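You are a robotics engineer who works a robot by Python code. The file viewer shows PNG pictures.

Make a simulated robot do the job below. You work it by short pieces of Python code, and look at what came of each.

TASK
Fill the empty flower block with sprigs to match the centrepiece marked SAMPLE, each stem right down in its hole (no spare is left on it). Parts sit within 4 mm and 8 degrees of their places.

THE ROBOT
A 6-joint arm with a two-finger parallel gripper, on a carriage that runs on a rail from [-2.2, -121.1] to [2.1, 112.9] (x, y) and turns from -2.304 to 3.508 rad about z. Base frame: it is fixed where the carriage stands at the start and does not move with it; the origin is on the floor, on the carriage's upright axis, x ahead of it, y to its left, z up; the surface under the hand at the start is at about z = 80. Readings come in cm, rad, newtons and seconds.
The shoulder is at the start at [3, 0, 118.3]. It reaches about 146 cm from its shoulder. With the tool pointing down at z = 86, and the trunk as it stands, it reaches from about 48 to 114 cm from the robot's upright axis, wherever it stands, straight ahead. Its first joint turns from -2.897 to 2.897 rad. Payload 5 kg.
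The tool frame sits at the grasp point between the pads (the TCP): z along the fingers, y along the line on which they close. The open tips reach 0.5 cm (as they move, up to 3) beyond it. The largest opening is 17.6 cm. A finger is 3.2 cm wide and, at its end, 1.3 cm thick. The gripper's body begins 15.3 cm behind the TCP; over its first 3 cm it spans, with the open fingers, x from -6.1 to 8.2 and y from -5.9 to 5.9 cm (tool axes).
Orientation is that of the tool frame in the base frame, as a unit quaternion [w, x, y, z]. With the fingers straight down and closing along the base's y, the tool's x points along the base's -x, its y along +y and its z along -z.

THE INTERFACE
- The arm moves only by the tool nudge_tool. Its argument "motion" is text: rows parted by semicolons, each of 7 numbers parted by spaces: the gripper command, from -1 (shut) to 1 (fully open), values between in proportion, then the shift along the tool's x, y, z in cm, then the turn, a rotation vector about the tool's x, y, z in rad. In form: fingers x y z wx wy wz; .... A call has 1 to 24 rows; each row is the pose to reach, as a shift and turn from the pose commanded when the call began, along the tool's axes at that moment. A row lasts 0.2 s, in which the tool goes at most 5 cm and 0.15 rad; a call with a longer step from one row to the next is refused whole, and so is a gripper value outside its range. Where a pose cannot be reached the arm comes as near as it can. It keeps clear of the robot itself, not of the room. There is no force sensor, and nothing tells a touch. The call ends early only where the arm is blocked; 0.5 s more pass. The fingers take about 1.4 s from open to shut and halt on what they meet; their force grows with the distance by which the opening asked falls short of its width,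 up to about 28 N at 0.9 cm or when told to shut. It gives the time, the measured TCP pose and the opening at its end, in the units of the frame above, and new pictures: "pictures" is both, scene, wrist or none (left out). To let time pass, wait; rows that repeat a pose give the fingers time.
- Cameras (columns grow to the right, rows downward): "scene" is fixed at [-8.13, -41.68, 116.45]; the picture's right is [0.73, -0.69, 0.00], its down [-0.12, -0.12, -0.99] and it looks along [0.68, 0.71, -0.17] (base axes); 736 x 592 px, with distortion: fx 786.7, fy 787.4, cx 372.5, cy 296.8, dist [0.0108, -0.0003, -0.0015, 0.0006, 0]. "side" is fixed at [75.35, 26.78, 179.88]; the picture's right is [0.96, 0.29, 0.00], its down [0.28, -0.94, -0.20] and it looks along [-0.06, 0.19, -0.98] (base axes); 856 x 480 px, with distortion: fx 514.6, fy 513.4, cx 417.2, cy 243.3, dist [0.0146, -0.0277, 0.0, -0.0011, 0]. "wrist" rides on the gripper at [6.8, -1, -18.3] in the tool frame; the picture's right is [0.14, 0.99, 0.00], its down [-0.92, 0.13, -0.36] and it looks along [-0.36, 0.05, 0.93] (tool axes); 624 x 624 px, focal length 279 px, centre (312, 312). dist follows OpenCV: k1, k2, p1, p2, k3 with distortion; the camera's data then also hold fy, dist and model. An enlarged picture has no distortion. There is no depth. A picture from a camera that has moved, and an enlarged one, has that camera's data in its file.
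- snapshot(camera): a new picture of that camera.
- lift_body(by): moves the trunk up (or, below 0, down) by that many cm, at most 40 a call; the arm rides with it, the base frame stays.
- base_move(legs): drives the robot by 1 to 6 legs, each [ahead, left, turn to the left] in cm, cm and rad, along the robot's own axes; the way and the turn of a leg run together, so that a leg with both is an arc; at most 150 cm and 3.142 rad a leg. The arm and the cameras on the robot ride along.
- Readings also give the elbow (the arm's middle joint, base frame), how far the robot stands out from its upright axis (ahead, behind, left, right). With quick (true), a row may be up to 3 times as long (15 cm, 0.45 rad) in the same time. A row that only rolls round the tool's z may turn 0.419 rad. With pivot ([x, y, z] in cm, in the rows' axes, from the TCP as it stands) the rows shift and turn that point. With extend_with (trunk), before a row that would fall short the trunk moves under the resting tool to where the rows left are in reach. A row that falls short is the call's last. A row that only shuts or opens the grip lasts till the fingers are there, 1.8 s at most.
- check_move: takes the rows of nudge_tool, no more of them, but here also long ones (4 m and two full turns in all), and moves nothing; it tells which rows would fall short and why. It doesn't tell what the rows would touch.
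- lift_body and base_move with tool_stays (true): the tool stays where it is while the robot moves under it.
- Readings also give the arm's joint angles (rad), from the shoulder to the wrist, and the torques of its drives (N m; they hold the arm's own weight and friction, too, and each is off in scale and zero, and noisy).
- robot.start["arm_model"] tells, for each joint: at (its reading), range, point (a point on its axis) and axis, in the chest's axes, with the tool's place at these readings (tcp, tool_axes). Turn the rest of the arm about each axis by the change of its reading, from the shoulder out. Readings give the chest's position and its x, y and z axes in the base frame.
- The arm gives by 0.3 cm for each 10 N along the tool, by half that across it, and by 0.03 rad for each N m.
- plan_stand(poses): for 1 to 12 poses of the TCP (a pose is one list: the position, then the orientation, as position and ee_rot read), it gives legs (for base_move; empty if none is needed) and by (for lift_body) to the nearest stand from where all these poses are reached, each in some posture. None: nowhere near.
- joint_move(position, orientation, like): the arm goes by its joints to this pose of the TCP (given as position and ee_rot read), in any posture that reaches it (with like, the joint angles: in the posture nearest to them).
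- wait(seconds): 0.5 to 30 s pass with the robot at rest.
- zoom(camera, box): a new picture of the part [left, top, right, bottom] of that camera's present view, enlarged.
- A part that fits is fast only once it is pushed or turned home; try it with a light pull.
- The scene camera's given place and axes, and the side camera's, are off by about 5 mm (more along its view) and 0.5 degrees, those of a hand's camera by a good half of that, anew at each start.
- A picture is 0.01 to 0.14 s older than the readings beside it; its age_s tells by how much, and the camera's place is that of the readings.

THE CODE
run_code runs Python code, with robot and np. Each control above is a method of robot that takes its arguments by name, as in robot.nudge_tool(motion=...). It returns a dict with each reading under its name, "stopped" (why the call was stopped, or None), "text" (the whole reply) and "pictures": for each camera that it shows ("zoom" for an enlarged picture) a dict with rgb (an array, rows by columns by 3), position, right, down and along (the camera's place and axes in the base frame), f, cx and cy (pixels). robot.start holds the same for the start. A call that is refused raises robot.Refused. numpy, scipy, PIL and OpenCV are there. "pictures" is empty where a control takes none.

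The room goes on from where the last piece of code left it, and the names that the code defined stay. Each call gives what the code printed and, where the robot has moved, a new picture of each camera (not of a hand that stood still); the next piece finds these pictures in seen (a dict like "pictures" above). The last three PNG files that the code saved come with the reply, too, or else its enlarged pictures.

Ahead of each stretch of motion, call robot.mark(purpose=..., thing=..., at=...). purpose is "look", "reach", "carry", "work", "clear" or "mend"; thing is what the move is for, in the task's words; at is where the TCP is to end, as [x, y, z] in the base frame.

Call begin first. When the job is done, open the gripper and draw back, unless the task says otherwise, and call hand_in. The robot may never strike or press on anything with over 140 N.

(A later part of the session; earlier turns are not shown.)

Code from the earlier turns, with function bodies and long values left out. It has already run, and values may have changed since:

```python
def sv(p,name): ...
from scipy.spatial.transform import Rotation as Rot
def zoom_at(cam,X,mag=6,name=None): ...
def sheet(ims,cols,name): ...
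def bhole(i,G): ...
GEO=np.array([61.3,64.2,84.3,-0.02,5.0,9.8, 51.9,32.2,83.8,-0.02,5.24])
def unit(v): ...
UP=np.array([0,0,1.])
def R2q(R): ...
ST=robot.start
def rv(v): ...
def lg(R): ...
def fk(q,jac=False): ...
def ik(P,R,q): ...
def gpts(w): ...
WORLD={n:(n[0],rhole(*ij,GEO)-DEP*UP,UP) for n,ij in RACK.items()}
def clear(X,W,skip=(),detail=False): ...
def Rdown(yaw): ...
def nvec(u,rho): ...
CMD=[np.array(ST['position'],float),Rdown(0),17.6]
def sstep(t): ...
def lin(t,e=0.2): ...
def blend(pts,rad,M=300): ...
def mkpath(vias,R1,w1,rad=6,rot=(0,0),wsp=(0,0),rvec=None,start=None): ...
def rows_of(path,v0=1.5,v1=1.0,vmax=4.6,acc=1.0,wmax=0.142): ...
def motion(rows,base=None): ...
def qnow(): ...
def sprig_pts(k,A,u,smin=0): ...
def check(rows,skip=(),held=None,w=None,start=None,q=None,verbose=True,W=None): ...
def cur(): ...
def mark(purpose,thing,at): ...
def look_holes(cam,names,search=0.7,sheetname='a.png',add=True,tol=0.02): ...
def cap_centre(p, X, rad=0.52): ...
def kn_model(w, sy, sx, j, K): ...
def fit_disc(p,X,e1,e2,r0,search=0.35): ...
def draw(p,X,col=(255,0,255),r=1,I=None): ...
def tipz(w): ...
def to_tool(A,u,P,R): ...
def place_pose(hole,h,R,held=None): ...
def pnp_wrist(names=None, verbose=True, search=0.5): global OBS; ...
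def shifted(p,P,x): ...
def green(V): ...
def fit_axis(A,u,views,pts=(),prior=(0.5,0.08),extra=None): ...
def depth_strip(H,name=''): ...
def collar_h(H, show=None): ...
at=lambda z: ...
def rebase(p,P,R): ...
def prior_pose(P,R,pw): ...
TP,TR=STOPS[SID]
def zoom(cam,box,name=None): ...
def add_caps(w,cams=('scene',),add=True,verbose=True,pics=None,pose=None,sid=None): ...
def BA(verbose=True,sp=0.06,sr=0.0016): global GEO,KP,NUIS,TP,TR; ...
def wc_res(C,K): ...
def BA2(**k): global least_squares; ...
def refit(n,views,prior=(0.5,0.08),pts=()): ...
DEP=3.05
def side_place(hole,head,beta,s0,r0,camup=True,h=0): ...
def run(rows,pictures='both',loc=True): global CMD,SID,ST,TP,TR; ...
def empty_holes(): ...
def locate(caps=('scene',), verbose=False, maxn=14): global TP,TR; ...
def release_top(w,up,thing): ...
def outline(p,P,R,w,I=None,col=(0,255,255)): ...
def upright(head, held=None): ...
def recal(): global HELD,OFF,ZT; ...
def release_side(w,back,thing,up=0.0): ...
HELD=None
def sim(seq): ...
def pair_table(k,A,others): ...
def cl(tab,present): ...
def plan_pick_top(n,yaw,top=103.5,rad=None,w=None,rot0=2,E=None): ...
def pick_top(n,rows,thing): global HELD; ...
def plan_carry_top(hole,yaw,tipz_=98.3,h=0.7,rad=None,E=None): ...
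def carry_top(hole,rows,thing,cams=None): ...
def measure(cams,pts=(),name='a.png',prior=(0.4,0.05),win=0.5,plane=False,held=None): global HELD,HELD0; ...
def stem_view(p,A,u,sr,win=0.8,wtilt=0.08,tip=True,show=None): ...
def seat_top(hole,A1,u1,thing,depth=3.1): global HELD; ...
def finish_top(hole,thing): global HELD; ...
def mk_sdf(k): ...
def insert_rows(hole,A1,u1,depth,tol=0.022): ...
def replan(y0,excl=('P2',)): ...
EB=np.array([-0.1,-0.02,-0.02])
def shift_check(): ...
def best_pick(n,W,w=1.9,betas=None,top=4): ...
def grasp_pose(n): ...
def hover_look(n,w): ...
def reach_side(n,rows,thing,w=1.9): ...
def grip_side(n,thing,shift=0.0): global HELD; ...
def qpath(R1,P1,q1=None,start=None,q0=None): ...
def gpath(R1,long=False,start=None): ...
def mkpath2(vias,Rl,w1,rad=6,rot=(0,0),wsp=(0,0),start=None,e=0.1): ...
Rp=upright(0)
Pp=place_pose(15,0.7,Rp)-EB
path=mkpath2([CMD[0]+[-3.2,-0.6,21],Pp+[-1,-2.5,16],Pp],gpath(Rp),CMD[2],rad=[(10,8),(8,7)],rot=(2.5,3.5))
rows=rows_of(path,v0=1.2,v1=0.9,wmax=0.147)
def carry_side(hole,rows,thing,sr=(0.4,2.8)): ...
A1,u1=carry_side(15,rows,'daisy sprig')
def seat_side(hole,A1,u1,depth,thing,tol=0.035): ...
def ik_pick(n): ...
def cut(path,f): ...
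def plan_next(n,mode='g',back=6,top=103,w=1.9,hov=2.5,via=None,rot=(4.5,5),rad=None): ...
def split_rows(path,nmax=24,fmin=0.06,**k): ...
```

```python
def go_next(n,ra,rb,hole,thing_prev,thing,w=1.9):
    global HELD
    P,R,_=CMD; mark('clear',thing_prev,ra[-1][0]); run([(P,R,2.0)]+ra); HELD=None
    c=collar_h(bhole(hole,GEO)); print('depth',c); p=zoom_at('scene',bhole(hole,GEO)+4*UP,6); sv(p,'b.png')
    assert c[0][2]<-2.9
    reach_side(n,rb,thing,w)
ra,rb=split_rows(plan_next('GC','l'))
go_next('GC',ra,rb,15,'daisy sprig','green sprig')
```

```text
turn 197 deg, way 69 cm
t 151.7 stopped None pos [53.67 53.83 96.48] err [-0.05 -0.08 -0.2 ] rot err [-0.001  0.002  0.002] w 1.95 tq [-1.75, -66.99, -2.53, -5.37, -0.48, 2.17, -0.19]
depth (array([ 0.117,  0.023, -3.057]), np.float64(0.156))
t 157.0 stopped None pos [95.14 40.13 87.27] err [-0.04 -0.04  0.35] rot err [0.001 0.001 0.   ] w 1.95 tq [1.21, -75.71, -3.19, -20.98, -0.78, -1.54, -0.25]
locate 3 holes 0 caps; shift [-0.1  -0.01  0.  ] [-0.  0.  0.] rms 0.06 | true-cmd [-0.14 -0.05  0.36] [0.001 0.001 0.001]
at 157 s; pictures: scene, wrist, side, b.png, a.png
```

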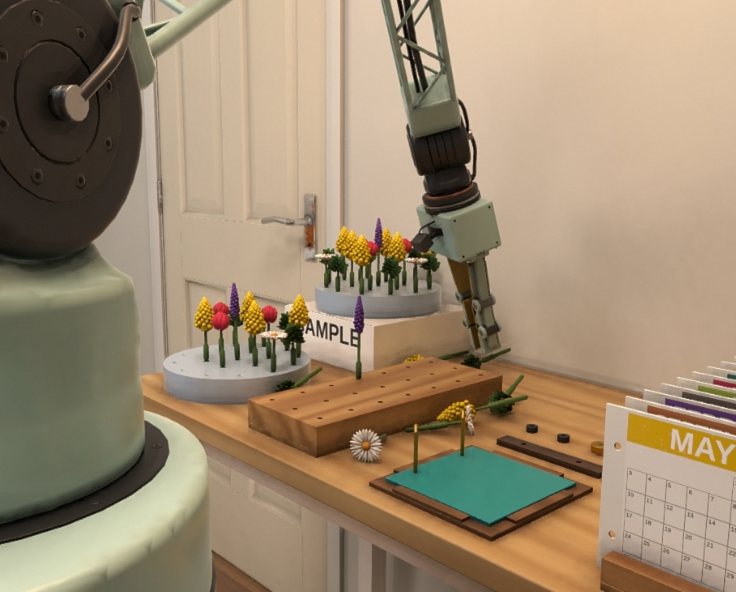

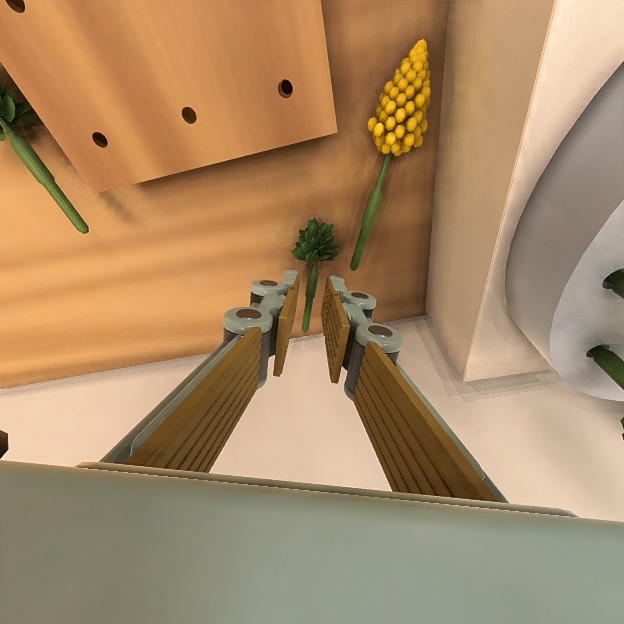

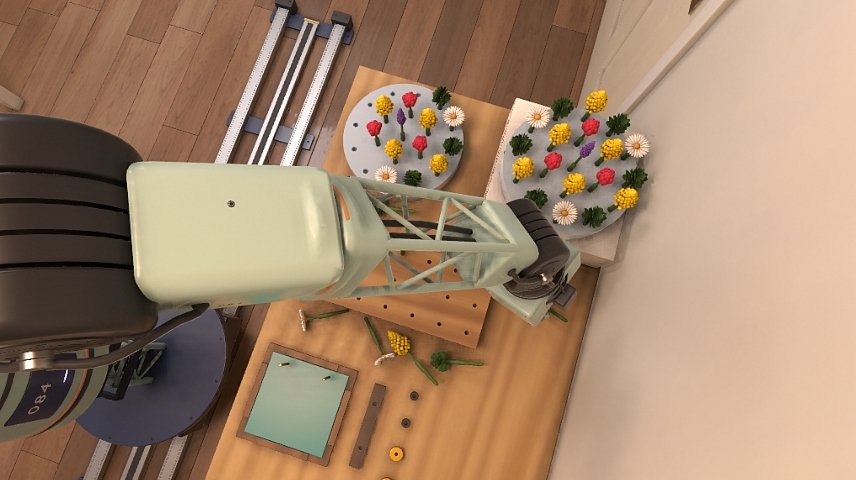

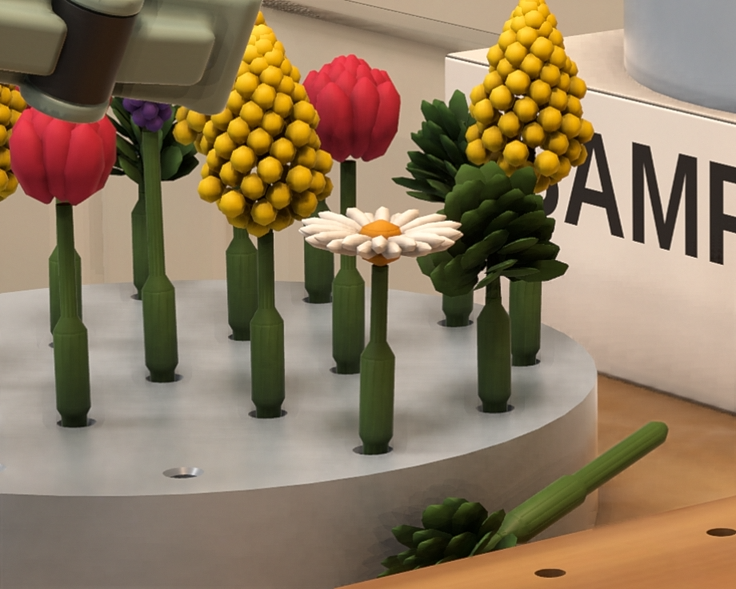

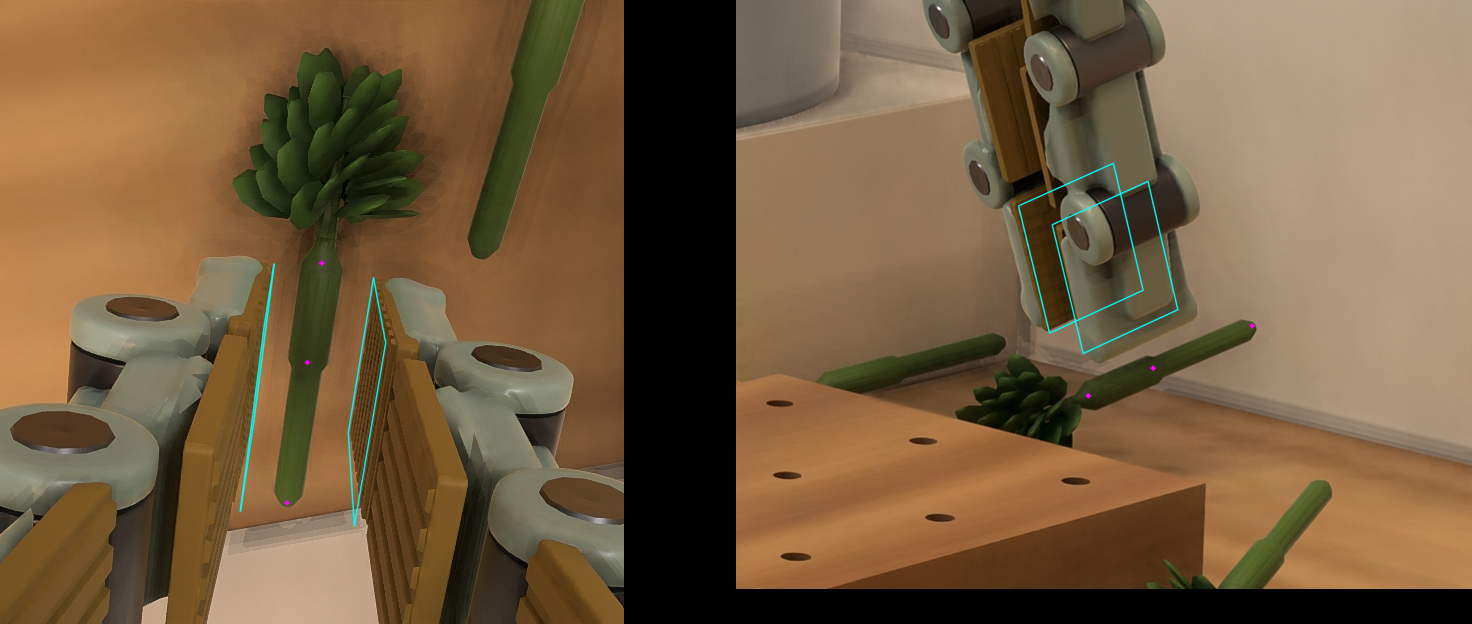

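```python
def grip_side(n,thing,shift=0.0,gain=0.35):
    global HELD
    Pk,Rk=grasp_pose(n); E=gain*(TP-CMD[0])+(1-gain)*EB; Pg=Pk-E; w=CMD[2]
    rows=rows_of(mkpath([Pg+Rk[:,1]*shift],Rk,w),v0=1.2,v1=0.5,acc=0.5); check([(p+E,r,ww) for p,r,ww in rows],skip=(n,))
    mark('reach',thing,Pk); run(rows+[(Pg,Rk,0.2)]); locate(('scene','side')); hover_look(n,0.86)
    k,A,u=WORLD.pop(n); a,v=to_tool(A,u,TP,TR); print('before centring',a,v); a[1]=0; v[1]=0; HELD=(k,a,unit(v))
    assert 0.6<ST['grip_width']<1.2
grip_side('GC','green sprig')
def plan_side(hole,head,mode='g',top=104,lean=None,app=(-2,-1,14),rot=(2.5,4),via=None,h=0.7):
    Rp=upright(head); Pp=place_pose(hole,h,Rp)-EB; P,R,w=CMD
    Rl={'g':lambda:gpath(Rp),'l':lambda:gpath(Rp,True),'q':lambda:qpath(Rp,Pp)}[mode]()
    up=P-R[:,2]*(top-P[2])/-R[2,2] if lean is None else np.r_[P[:2]+lean,top]
    path=mkpath2([up]+(via or [])+[Pp+np.array(app),Pp],Rl,w,rad=[(11,12)]+[8]*len(via or [])+[(12,7)],rot=rot)
    rows=rows_of(path,v0=1.2,v1=0.9,wmax=0.147)
    if len(rows)>24:
        ra,rb=split_rows(path,fmin=0.12); check(ra+rb,held=HELD,w=0.86); print('split',len(ra),len(rb)); return [ra,rb]
    check(rows,held=HELD,w=0.86); return rows
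for head in(-25,-20):
    for mode in 'q': rows=plan_side(14,head,mode)
    Rp=upright(head); print(clear(gpts(2.0)@Rp.T+place_pose(14,-2.4,Rp),WORLD,(),True))
```

```text
3 rows; hand: YB:1.0 YB:1.0 YB:1.1
  q end [-0.47  1.02  1.41 -0.43  0.46  1.2 ] limit margin [2.39 1.04 1.13 2.43 1.53 1.8 ] max dq [0.   0.02 0.01 0.01 0.01 0.01]
t 158.5 stopped None pos [95.93 39.96 84.54] err [-0.09 -0.12  0.11] rot err [0.001 0.002 0.001] w 0.86 tq [0.84, -78.68, -2.96, -19.57, -0.52, -1.76, -0.14]
locate 3 holes 1 caps; shift [-0.04 -0.01  0.02] [ 0.  0. -0.] rms 0.25 | true-cmd [-0.13 -0.13  0.13] [0.001 0.002 0.001]
before centring [-4.354  0.091  1.955] [ 0.999  0.    -0.032]
turn 184 deg, way 67 cm
28 rows; hand: YB:1.3 YB:1.4 YB:2.6 YB:4.7 DC:5.9 S7:5.9 S7:5.9 S7:5.9 S7:5.9 S7:5.9 S11:6.0 S11:6.1 S11:6.2 S11:6.1 S11:6.1 S11:6.1 S11:6.1 B0:6.2 B0:6.2 B0:6.7 B0:7.8 B5:7.8 B5:6.9 B4:5.6 B4:3.0 B4:2.0 B4:1.6 B4:1.5
  held: table:0.3 YB:0.9 YB:2.1 YB:4.1 rack:5.5 S14:6.2 S15:5.9 S15:5.9 S15:5.9 S15:5.9 S15:6.0 S15:6.2 S15:6.3 S15:6.2 S13:6.2 S13:6.1 S13:6.1 S12:6.2 P2:7.3 B5:7.2 B5:6.3 B5:5.9 B5:5.9 B15:5.5 B15:3.6 B15:3.0 block:1.9 block:0.7
  q end [-1.27  1.22  1.78 -1.43  1.56 -0.13] limit margin [1.58 0.84 0.72 1.43 0.45 1.8 ] max dq [0.05 0.07 0.04 0.08 0.1  0.12]
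split 4 24
[('block', 0.29), ('B4', 1.89), ('B15', 2.96), ('B5', 3.13)]
turn 187 deg, way 67 cm
28 rows; hand: YB:1.3 YB:1.4 YB:3.0 YB:5.2 DC:5.9 S7:5.9 S7:5.9 S7:5.9 S7:5.9 S7:5.9 S11:6.1 S11:6.1 S11:6.2 S11:6.1 S11:6.1 S11:6.1 S11:6.1 B0:6.2 B0:6.3 B0:7.1 B0:8.3 B5:7.8 B5:6.9 B4:5.8 B4:3.3 B4:2.4 B4:2.0 B4:1.9
  held: table:0.3 YB:0.9 YB:2.4 rack:4.5 rack:6.0 S14:6.1 S15:5.9 S15:5.9 S15:5.9 S15:5.9 S15:6.0 S15:6.2 S15:6.2 S15:6.2 S13:6.2 S13:6.1 S13:6.1 P2:6.6 P2:7.3 B5:7.2 B5:6.3 B5:6.0 B5:6.0 B15:5.5 B15:3.7 B15:3.0 block:1.9 block:0.7
  q end [-1.28  1.21  1.85 -1.52  1.54 -0.07] limit margin [1.58 0.85 0.65 1.35 0.46 1.8 ] max dq [0.05 0.07 0.05 0.08 0.1  0.12]
split 4 24
[('block', 0.29), ('B4', 2.3), ('B15', 3.03), ('B5', 3.15)]
at 159 s; pictures: scene, wrist, side, a.png
```

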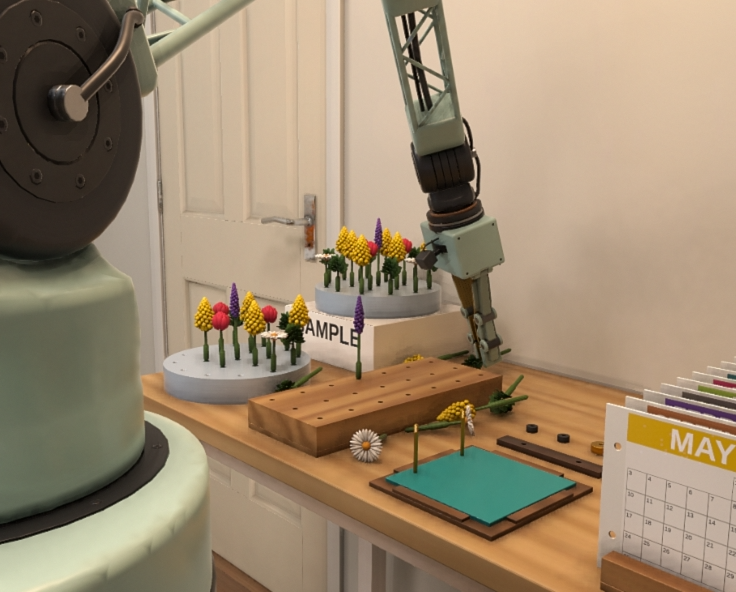

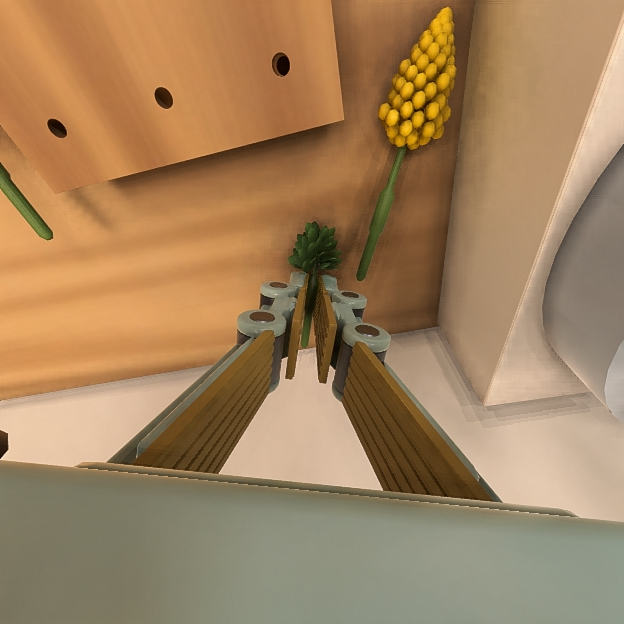

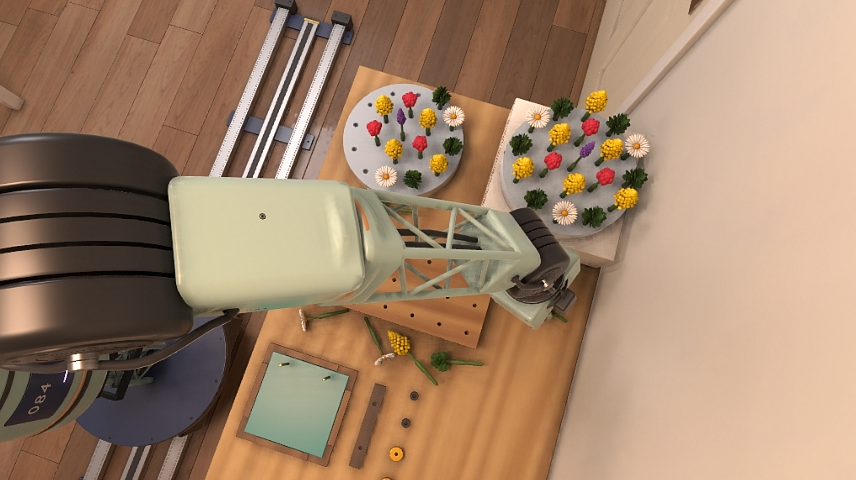

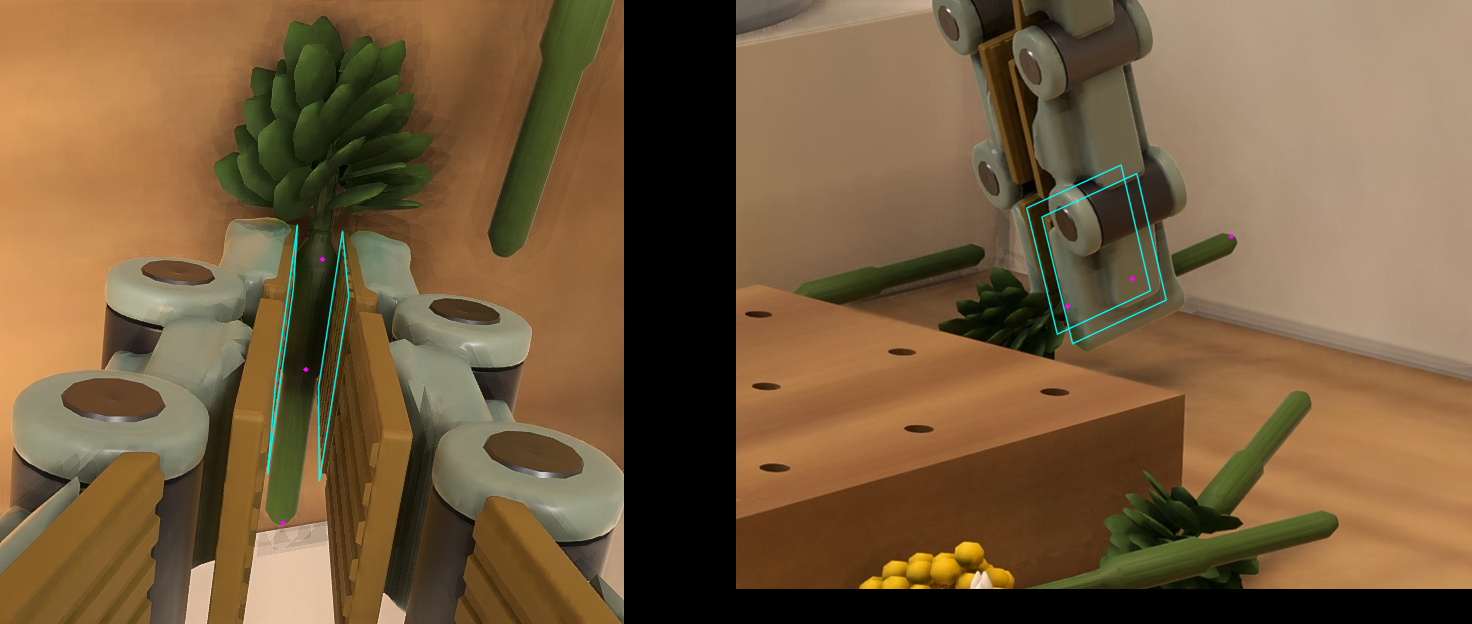

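```python
rows=plan_side(14,-25,'q')
A1,u1=carry_side(14,rows,'green sprig',sr=(0.4,2.3))
```

```text
turn 184 deg, way 67 cm
28 rows; hand: YB:1.3 YB:1.4 YB:2.6 YB:4.7 DC:5.9 S7:5.9 S7:5.9 S7:5.9 S7:5.9 S7:5.9 S11:6.0 S11:6.1 S11:6.2 S11:6.1 S11:6.1 S11:6.1 S11:6.1 B0:6.2 B0:6.2 B0:6.7 B0:7.8 B5:7.8 B5:6.9 B4:5.6 B4:3.0 B4:2.0 B4:1.6 B4:1.5
  held: table:0.3 YB:0.9 YB:2.1 YB:4.1 rack:5.5 S14:6.2 S15:5.9 S15:5.9 S15:5.9 S15:5.9 S15:6.0 S15:6.2 S15:6.3 S15:6.2 S13:6.2 S13:6.1 S13:6.1 S12:6.2 P2:7.3 B5:7.2 B5:6.3 B5:5.9 B5:5.9 B15:5.5 B15:3.6 B15:3.0 block:1.9 block:0.7
  q end [-1.27  1.22  1.78 -1.43  1.56 -0.13] limit margin [1.58 0.84 0.72 1.43 0.45 1.8 ] max dq [0.05 0.07 0.04 0.08 0.1  0.12]
split 4 24
Traceback (most recent call last):
  File "code80", line 3, in <module>
    A1,u1=carry_side(14,rows,'green sprig',sr=(0.4,2.3))
          ~~~~~~~~~~^^^^^^^^^^^^^^^^^^^^^^^^^^^^^^^^^^^^
  File "code76", line 6, in carry_side
    mark('carry',thing,rows[-1][0]-UP*3.5)
                       ~~~~~~~~~~~^~~~~~~
ValueError: setting an array element with a sequence. The requested array has an inhomogeneous shape after 1 dimensions. The detected shape was (3,) + inhomogeneous part.
at 159 s; pictures: none, as the robot has not moved
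```

```python
def carry_side(hole,rows,thing,sr=(0.4,2.8)):
    parts=rows if isinstance(rows[0],list) else [rows]
    mark('carry',thing,parts[-1][-1][0]-UP*3.3)
    for part in parts[:-1]: run(part,pictures='none')
    run(parts[-1]); locate(('side','scene'))
    A=TP+TR@HELD[1];u=TR@HELD[2]; ims=[]
    for c in('wrist','scene','side'):
        p=zoom_at(c,A+3*u,6); I=draw(p,np.array([A,bhole(hole,GEO)]),r=2); h,w=I.shape[:2]; ims.append(I[max(0,h//2-240):h//2+240,w//2-200:w//2+200])
    sheet(ims,3,'b.png')
    A1,u1=measure((('scene',sr,True),('wrist',sr,True)),plane=True,win=0.35); print('miss',A1-bhole(hole,GEO)); return A1,u1
A1,u1=carry_side(14,rows,'green sprig',sr=(0.4,2.3))
```

```text
t 159.8 stopped None pos [93.22 40.3  91.88] err [-0.18 -0.09  0.02] rot err [0.003 0.002 0.002] w 0.86 tq [0.04, -76.88, -1.73, -20.15, -0.48, -1.56, -0.26]
t 165.0 stopped None pos [54.85 56.   89.06] err [ 0.06 -0.15 -0.07] rot err [-0.001 -0.005 -0.001] w 0.86 tq [-1.3, -71.85, -2.2, -8.18, -0.49, 2.47, -0.25]
locate 14 holes 4 caps; shift [-0.08 -0.03  0.03] [-0.    -0.001 -0.   ] rms 0.19 | true-cmd [-0.01 -0.17 -0.04] [-0.001 -0.007 -0.002]
   scene off 0.09 slope -0.002 shift -0.02 tip -0.06 score 4.30
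   wrist off -0.05 slope 0.000 shift 0.00 tip 0.06 score 4.48
   fit resid [ 0.2  0.   0.8 -0.2  0.6 -0.9 -0.6 -0.2]
   tip [56.565 55.206 84.647] axis [-0.015 -0.004  1.   ] in hand (array([-4.393, -0.053,  2.065]), array([ 0.999,  0.008, -0.037]))
miss [ 0.234 -0.16   0.65 ]
at 165 s; pictures: scene, wrist, side, b.png, a.png
```

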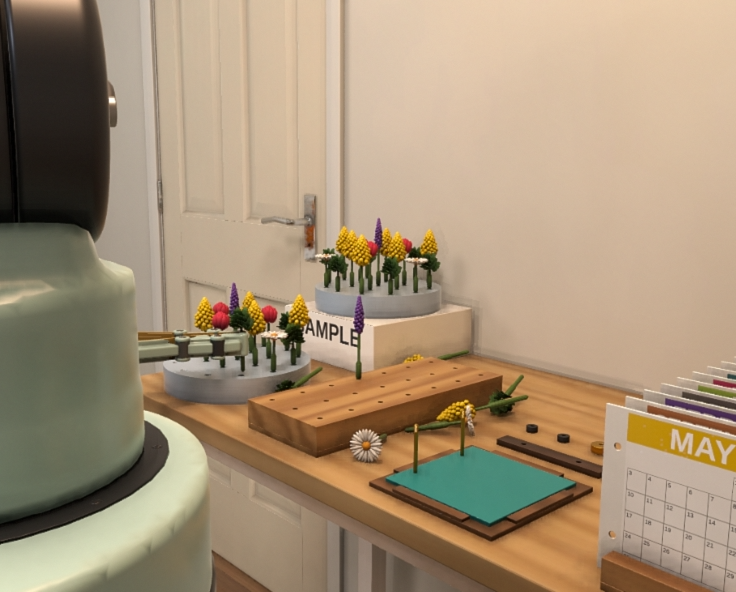

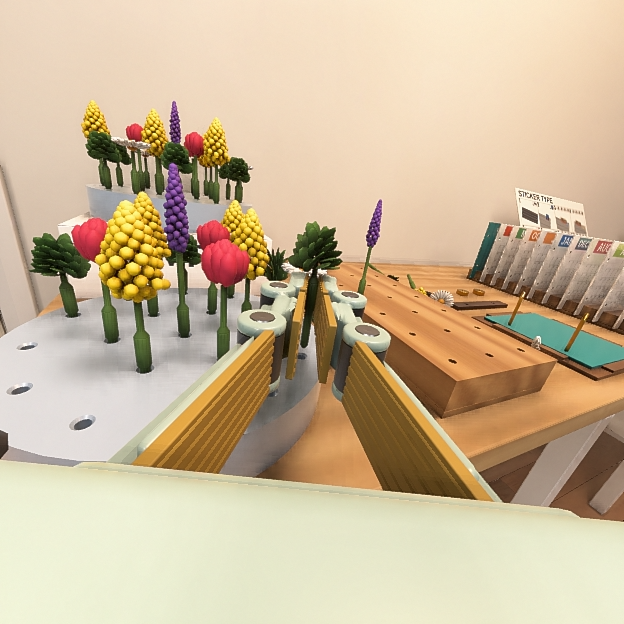

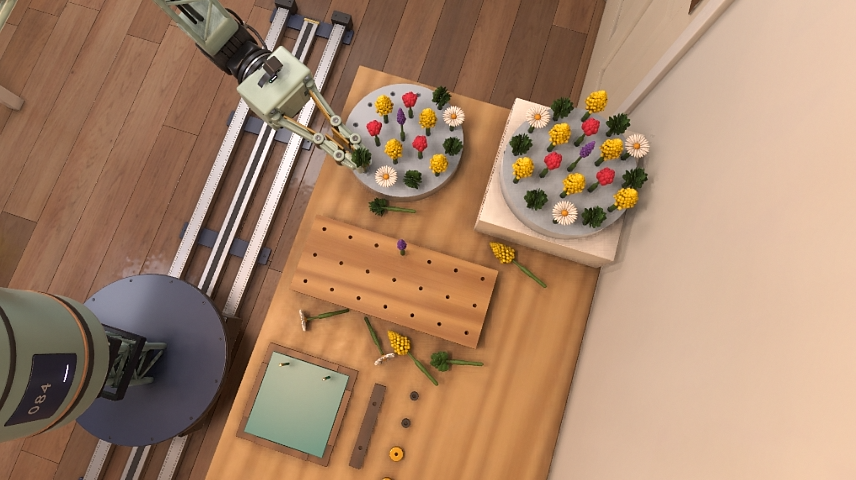

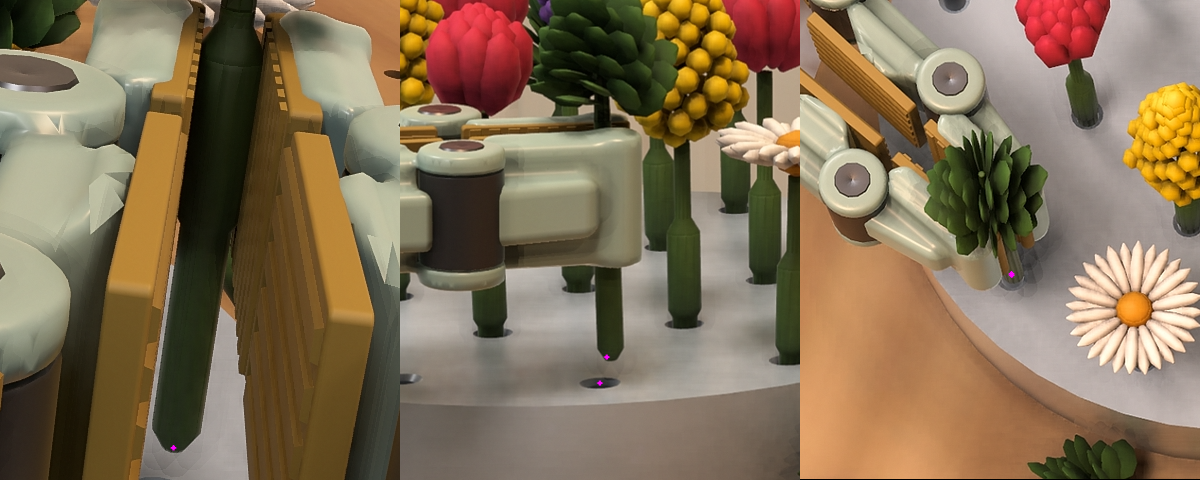

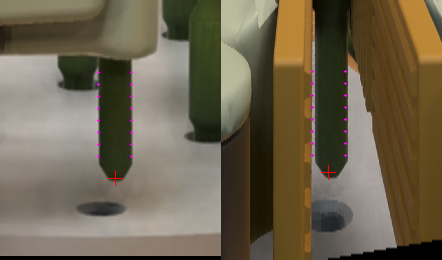

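```python
seat_side(14,A1,u1,2.45,'green sprig')
WORLD['B14']=('G',bhole(14,GEO)-DEP*UP,UP)
for mode in 'glq':
    ra,rb=split_rows(plan_next('YB',mode)); print(mode,len(ra),len(rb)); check(ra+rb,skip=('YB',),start=(CMD[0],CMD[1],2.0))
```

```text
6 rows; hand: B4:1.6 B4:1.7 B4:1.9 block:1.6 block:0.8 block:0.3
  q end [-1.27  1.27  1.75 -1.43  1.56 -0.12] limit margin [1.59 0.79 0.78 1.43 0.45 2.87] max dq [0.   0.01 0.01 0.   0.   0.  ]
t 166.5 stopped None pos [54.51 56.18 86.14] err [-0.07 -0.09  0.11] rot err [ 0.001 -0.007  0.001] w 0.86 tq [0.05, -71.99, -3.29, -5.6, 0.61, 2.12, -0.24]
turn 171 deg, way 69 cm
g 3 24
27 rows; hand: B14:-0.4 B14:0.3 block:1.1 block:2.9 B14:3.4 B4:3.9 B4:4.6 B4:5.6 B4:6.4 B5:6.5 B5:6.2 B5:6.3 B5:7.0 B5:7.4 S13:6.1 S13:6.1 P2:6.1 S13:6.1 S15:5.9 S15:5.9 S14:5.4 S14:5.1 S14:4.2 box:3.1 box:2.3 box:1.3 box:1.2
  q end [-0.55  0.94  1.6  -0.68  0.29 -4.67] limit margin [ 1.5   0.79  0.22  0.11  0.44 -1.69] max dq [0.08 0.06 0.09 0.95 0.16 1.08]
turn 189 deg, way 69 cm
l 5 24
29 rows; hand: B14:-0.4 B14:0.2 block:1.3 B14:3.2 B4:3.5 B4:3.7 B4:4.8 GA:6.1 B14:7.4 B14:7.8 B5:7.5 B0:7.0 B5:6.3 B5:6.2 B0:6.2 B0:6.2 S11:6.0 S11:6.0 S11:5.9 S11:5.9 S11:5.9 S11:5.9 S14:5.2 S14:4.6 S14:4.2 box:3.1 box:2.3 box:1.3 box:1.2
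  q end [-0.55  0.94  1.6  -0.68  0.29  1.62] limit margin [1.51 0.79 0.81 1.43 0.38 1.38] max dq [0.04 0.04 0.04 0.07 0.13 0.16]
turn 191 deg, way 69 cm
q 5 24
29 rows; hand: B14:-0.4 B14:0.3 block:1.6 B14:3.3 B4:3.5 B4:3.9 B4:4.9 B4:6.1 B14:7.3 B5:7.4 B5:7.0 B5:6.7 B5:6.7 B5:6.9 B0:6.4 S13:6.1 S11:6.0 S11:6.0 S11:5.9 S11:5.9 S11:5.9 S11:5.9 S14:5.3 S14:4.7 S14:4.2 box:3.1 box:2.3 box:1.3 box:1.2
  q end [-0.55  0.94  1.6  -0.68  0.29  1.62] limit margin [1.51 0.79 0.81 1.43 0.44 1.38] max dq [0.05 0.07 0.02 0.06 0.1  0.16]
at 166 s; pictures: scene, wrist, side, b.png
```

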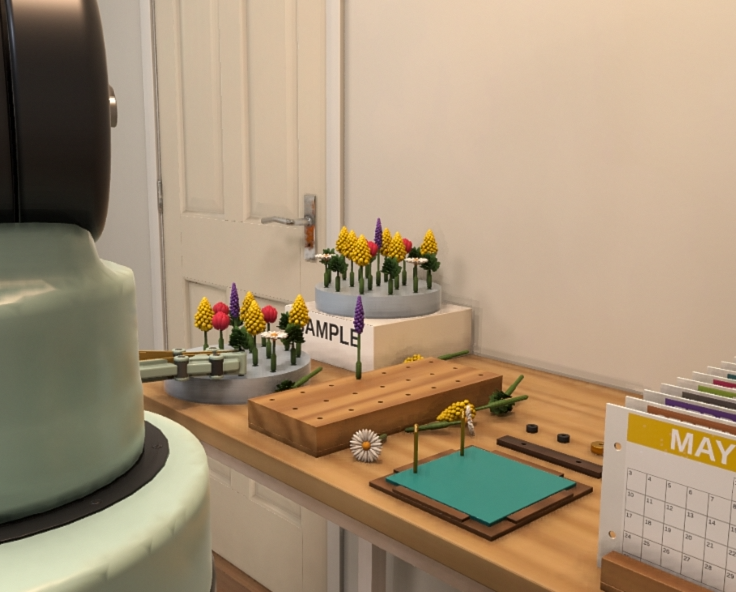

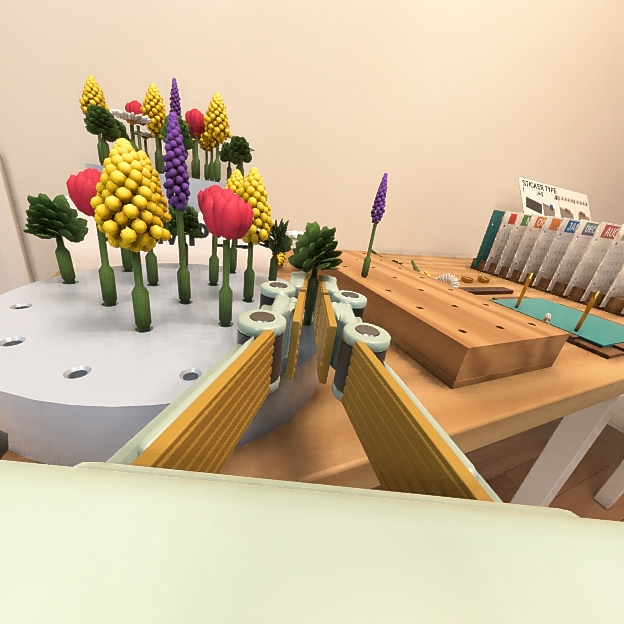

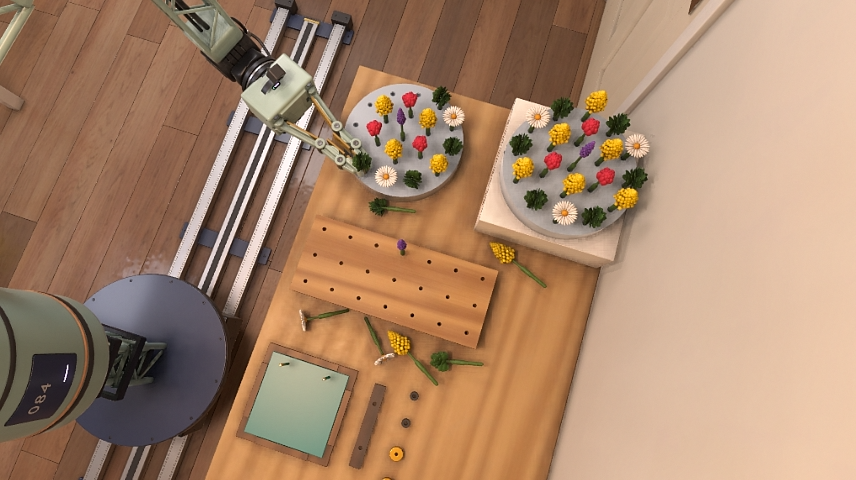

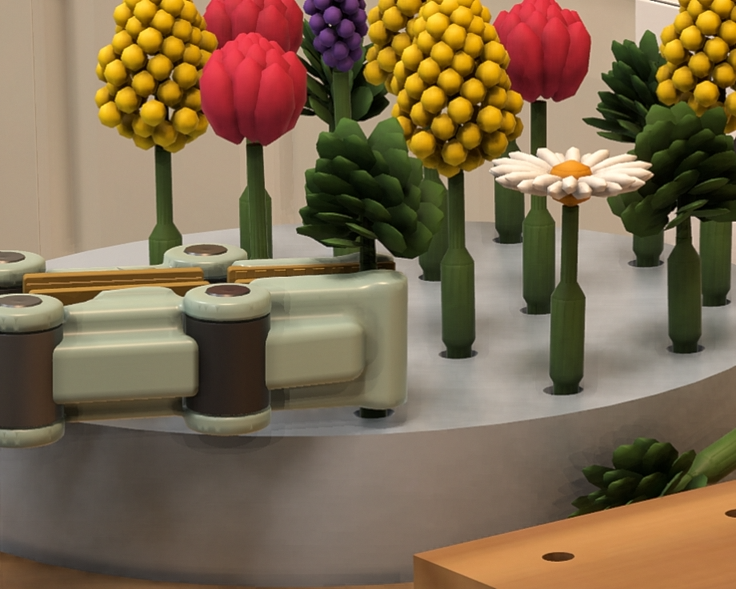

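```python
ra,rb=split_rows(plan_next('YB','q',back=6.5))
go_next('YB',ra,rb,14,'green sprig','yellow sprig')
```

```text
turn 191 deg, way 70 cm
t 168.6 stopped None pos [48.59 59.01 93.28] err [-0.1   0.   -0.03] rot err [ 0.008  0.003 -0.004] w 2.03 tq [0.21, -72.74, -2.23, -9.28, -0.83, 2.08, -0.36]
depth (array([ 0.007, -0.003, -3.044]), np.float64(0.154))
t 173.9 stopped None pos [89.2  45.66 86.68] err [-0.03  0.08  0.11] rot err [0.    0.    0.001] w 1.92 tq [-0.36, -72.93, -2.51, -18.24, -0.03, -1.48, -0.38]
locate 5 holes 1 caps; shift [ 0.03 -0.12 -0.01] [ 0. -0. -0.] rms 0.19 | true-cmd [ 0.   -0.04  0.11] [0. 0. 0.]
at 174 s; pictures: scene, wrist, side, b.png, a.png
```

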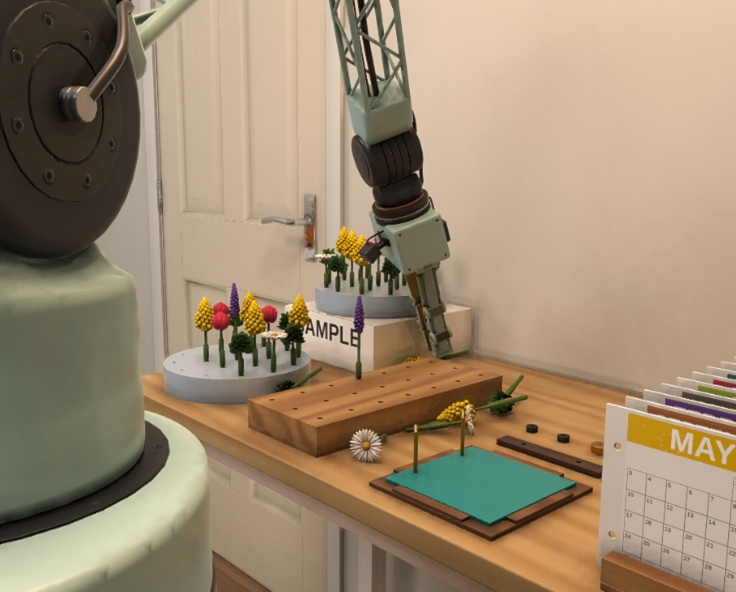

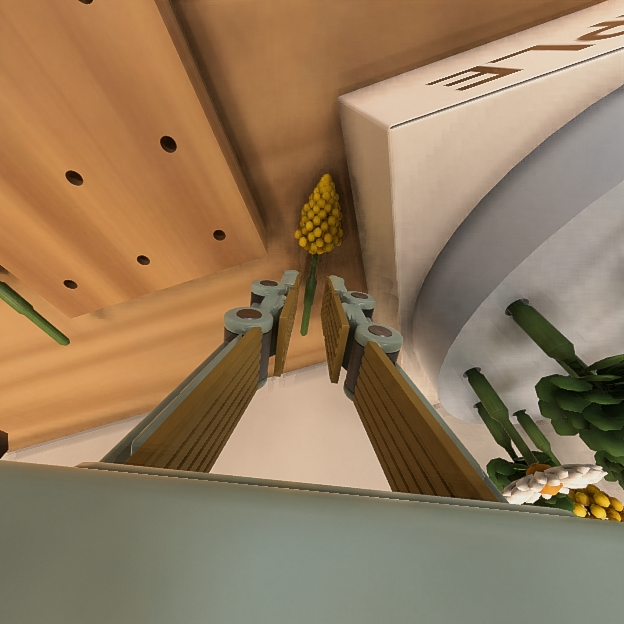

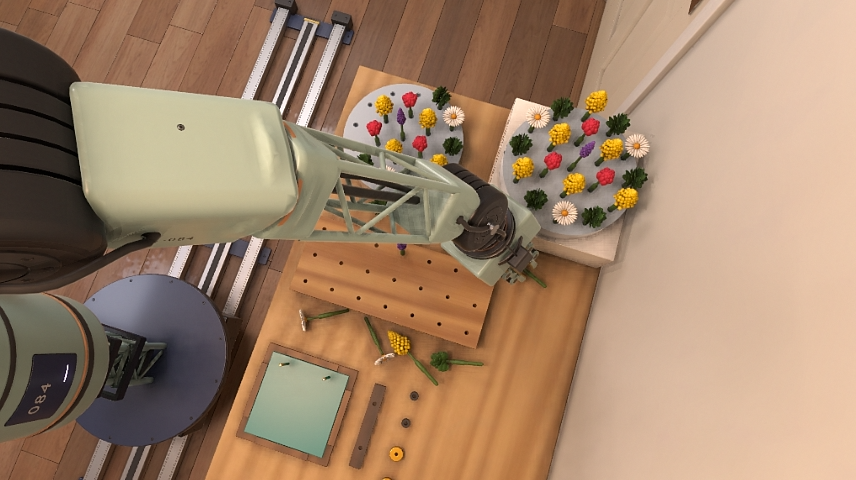

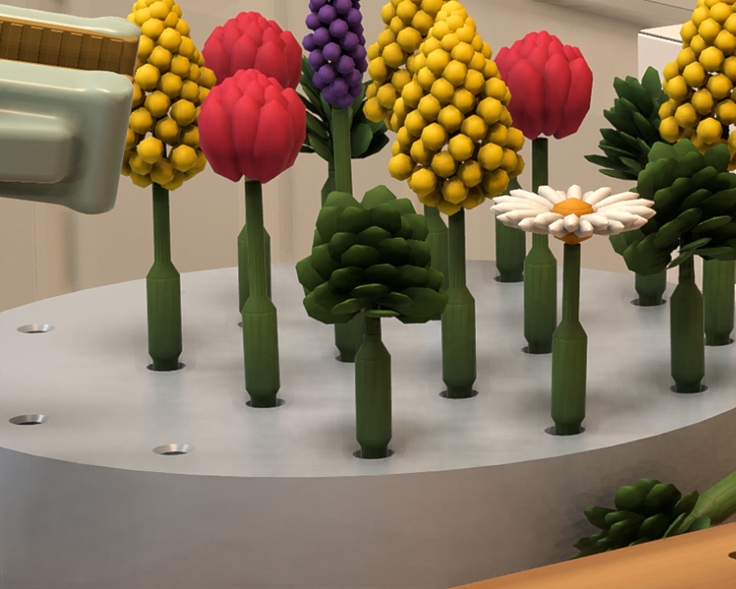

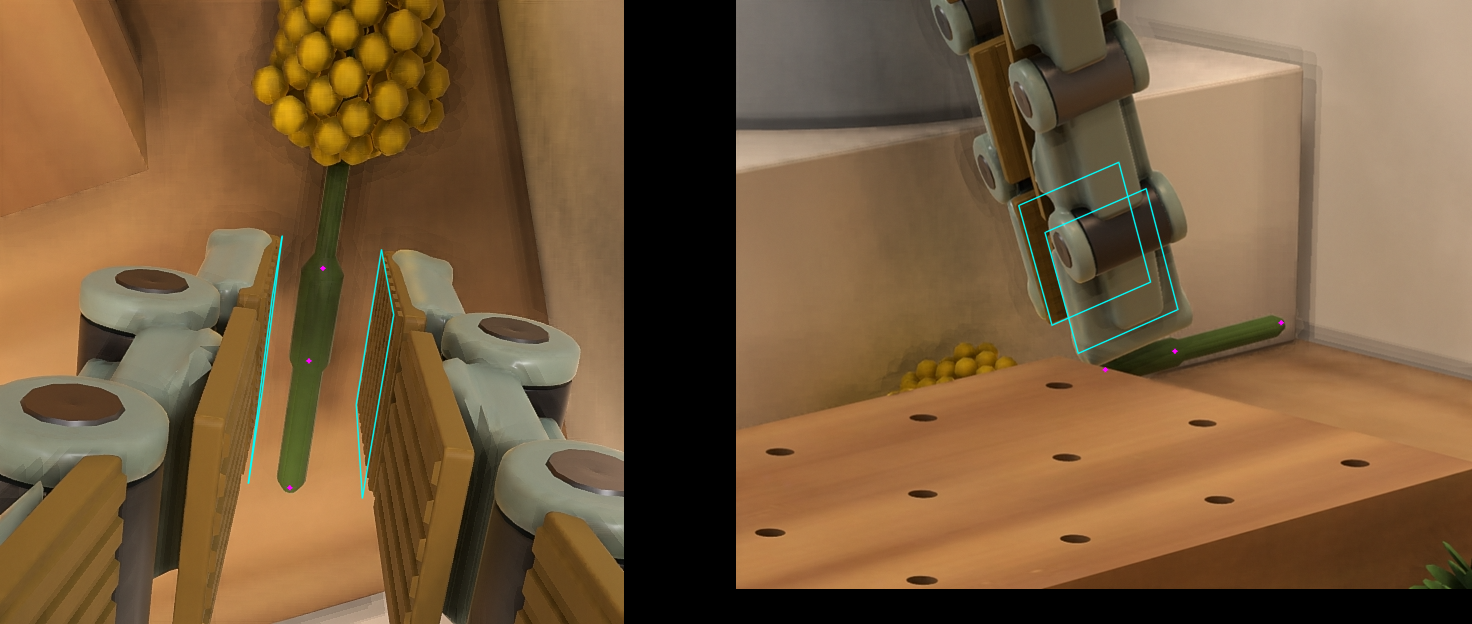

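```python
grip_side('YB','yellow sprig')
for head in(-40,):
    for mode in 'gq': rows=plan_side(9,head,mode,lean=[-4,-5],app=(-2,2,14),top=106,rot=(4,4))
    Rp=upright(head); print(clear(gpts(2.0)@Rp.T+place_pose(9,-3.0,Rp),WORLD,(),True))
```

```text
3 rows; hand: box:1.2 rack:0.8 rack:0.7
  q end [-0.54  0.97  1.58 -0.7   0.28  1.64] limit margin [2.32 1.09 0.96 2.16 1.72 1.37] max dq [0.   0.02 0.01 0.01 0.01 0.01]
t 175.5 stopped None pos [90.14 45.72 84.25] err [-0.06  0.05  0.02] rot err [ 0.    -0.003  0.   ] w 0.9 tq [-0.18, -76.12, -2.61, -18.94, -0.47, -1.58, -0.07]
locate 5 holes 0 caps; shift [ 0.03 -0.08  0.01] [0.001 0.001 0.001] rms 0.16 | true-cmd [-0.03 -0.03  0.03] [ 0.001 -0.002  0.001]
before centring [-4.916 -0.026  2.633] [ 0.985  0.001 -0.175]
turn 179 deg, way 74 cm
28 rows; hand: rack:1.2 box:2.1 box:3.0 sblock:4.4 sblock:5.4 S15:5.8 S7:5.9 S7:5.9 S11:6.1 S1:6.4 S1:6.6 S13:6.3 S13:6.5 S3:6.5 S3:6.5 S13:6.5 S13:6.5 S13:6.4 S12:7.0 sblock:15.7 sblock:17.2 B0:7.7 B2:7.4 B2:6.3 B2:3.8 B2:2.5 B2:1.9 B2:1.7
  held: table:0.6 rack:1.5 rack:1.8 box:3.3 box:4.6 S14:6.0 S15:5.9 S15:5.9 S15:6.0 S5:6.4 S14:6.0 S14:5.1 S13:3.9 S13:3.5 S13:3.9 S13:5.6 S11:6.1 S11:6.0 B1:6.2 B1:5.6 B1:5.7 B2:6.3 B2:6.0 B2:5.3 B2:4.1 B8:3.3 block:1.9 block:0.7
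  q end [-1.25  1.38  0.98 -1.18  1.7  -0.72] limit margin [1.61 0.68 0.86 1.68 0.18 1.36] max dq [0.05 0.04 0.05 0.07 0.14 0.16]
split 4 24
turn 183 deg, way 74 cm
28 rows; hand: rack:1.3 box:2.2 rack:3.5 sblock:4.9 S15:5.8 DC:5.9 S7:5.9 S7:5.9 S11:6.2 S1:6.5 S3:6.6 S13:6.1 S13:5.9 S13:6.1 S13:6.5 S13:6.5 S13:6.4 S13:6.4 S12:6.9 sblock:15.9 block:17.1 B0:7.5 B2:7.3 B2:6.2 B2:3.8 B2:2.5 B2:1.9 B2:1.7
  held: table:0.7 rack:1.5 rack:2.3 box:3.9 box:5.8 S15:5.9 S15:5.9 S15:5.9 S15:6.0 S15:6.3 S14:5.4 S13:4.0 S13:3.1 S13:3.3 S13:4.9 S12:6.2 S11:6.3 S11:6.1 S12:6.4 B1:6.3 B0:6.4 B2:6.7 B2:6.3 B2:5.5 B2:4.2 B8:3.3 block:1.9 block:0.7
  q end [-1.25  1.38  0.98 -1.18  1.7  -0.72] limit margin [1.61 0.68 0.94 1.68 0.29 1.36] max dq [0.05 0.06 0.06 0.04 0.07 0.13]
split 4 24
[('block', 0.24), ('B8', 1.63), ('B2', 2.15), ('table', 4.15)]
at 176 s; pictures: scene, wrist, side, a.png
```

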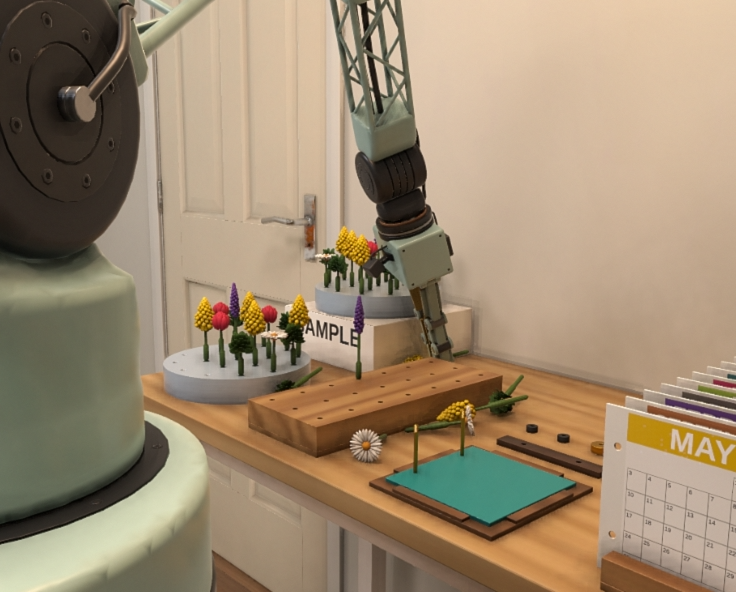

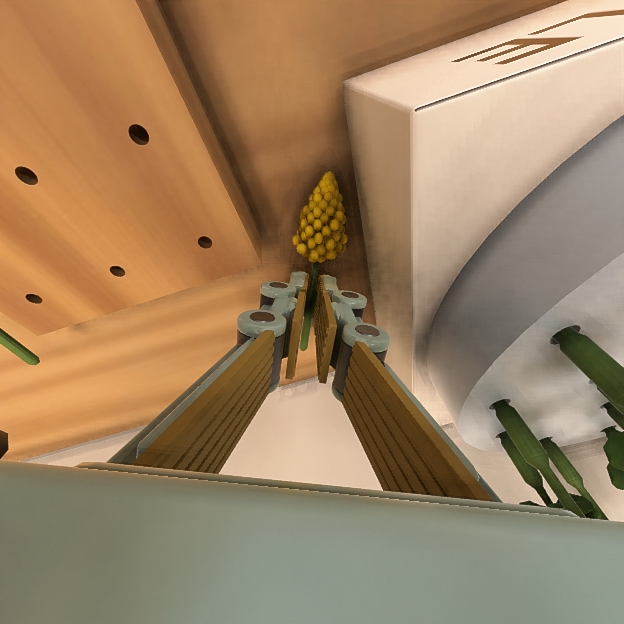

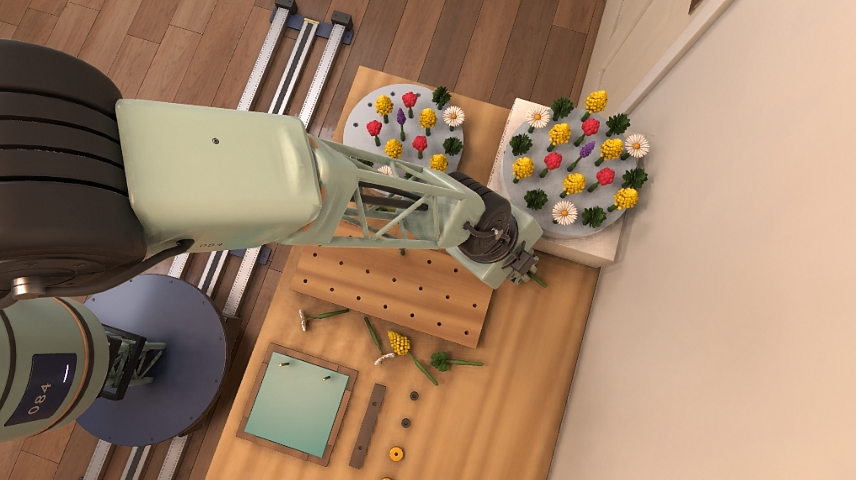

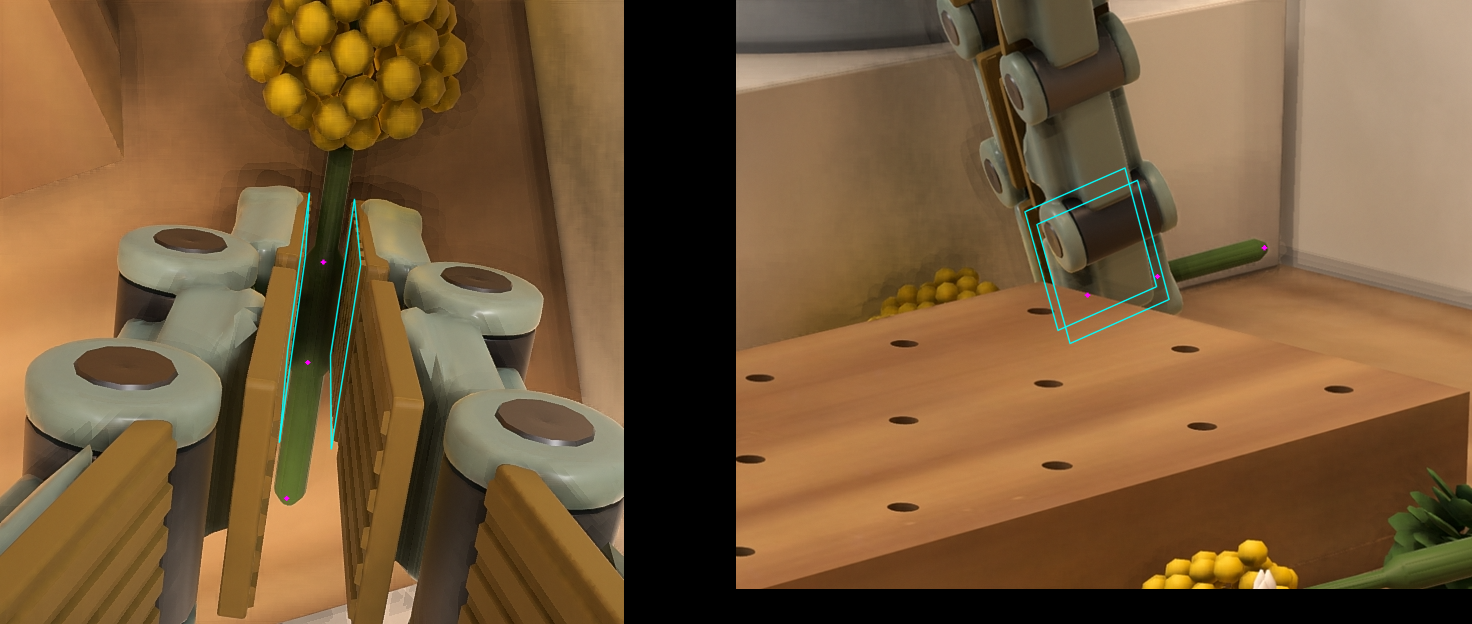

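```python
A1,u1=carry_side(9,rows,'yellow sprig')
```

```text
t 176.8 stopped None pos [88.61 43.29 93.9 ] err [ 0.19 -0.15 -0.03] rot err [ 0.001  0.005 -0.002] w 0.9 tq [-0.06, -74.61, -2.85, -19.29, -0.27, -1.85, -0.37]
t 181.9 stopped None pos [60.36 74.73 90.12] err [0.03 0.05 0.11] rot err [-0.001 -0.008  0.002] w 0.9 tq [0.06, -86.13, -2.14, -19.51, -2.31, 1.74, -0.31]
locate 9 holes 3 caps; shift [ 0.03 -0.1   0.03] [-0.    -0.001 -0.003] rms 0.28 | true-cmd [ 0.06 -0.04  0.14] [-0.001 -0.009 -0.001]
   scene off -0.01 slope -0.032 shift -0.05 tip -0.01 score 2.33
   wrist off -0.00 slope 0.007 shift 0.00 tip -0.01 score 4.55
   fit resid [-0.2  0.1 -0.2  0.1 -0.3  0.3  0.1  0.2]
   tip [61.79  73.499 84.848] axis [-0.033  0.018  0.999] in hand (array([-4.932, -0.009,  2.672]), array([ 0.979,  0.003, -0.204]))
miss [ 0.24  -0.048  0.85 ]
at 182 s; pictures: scene, wrist, side, b.png, a.png
```

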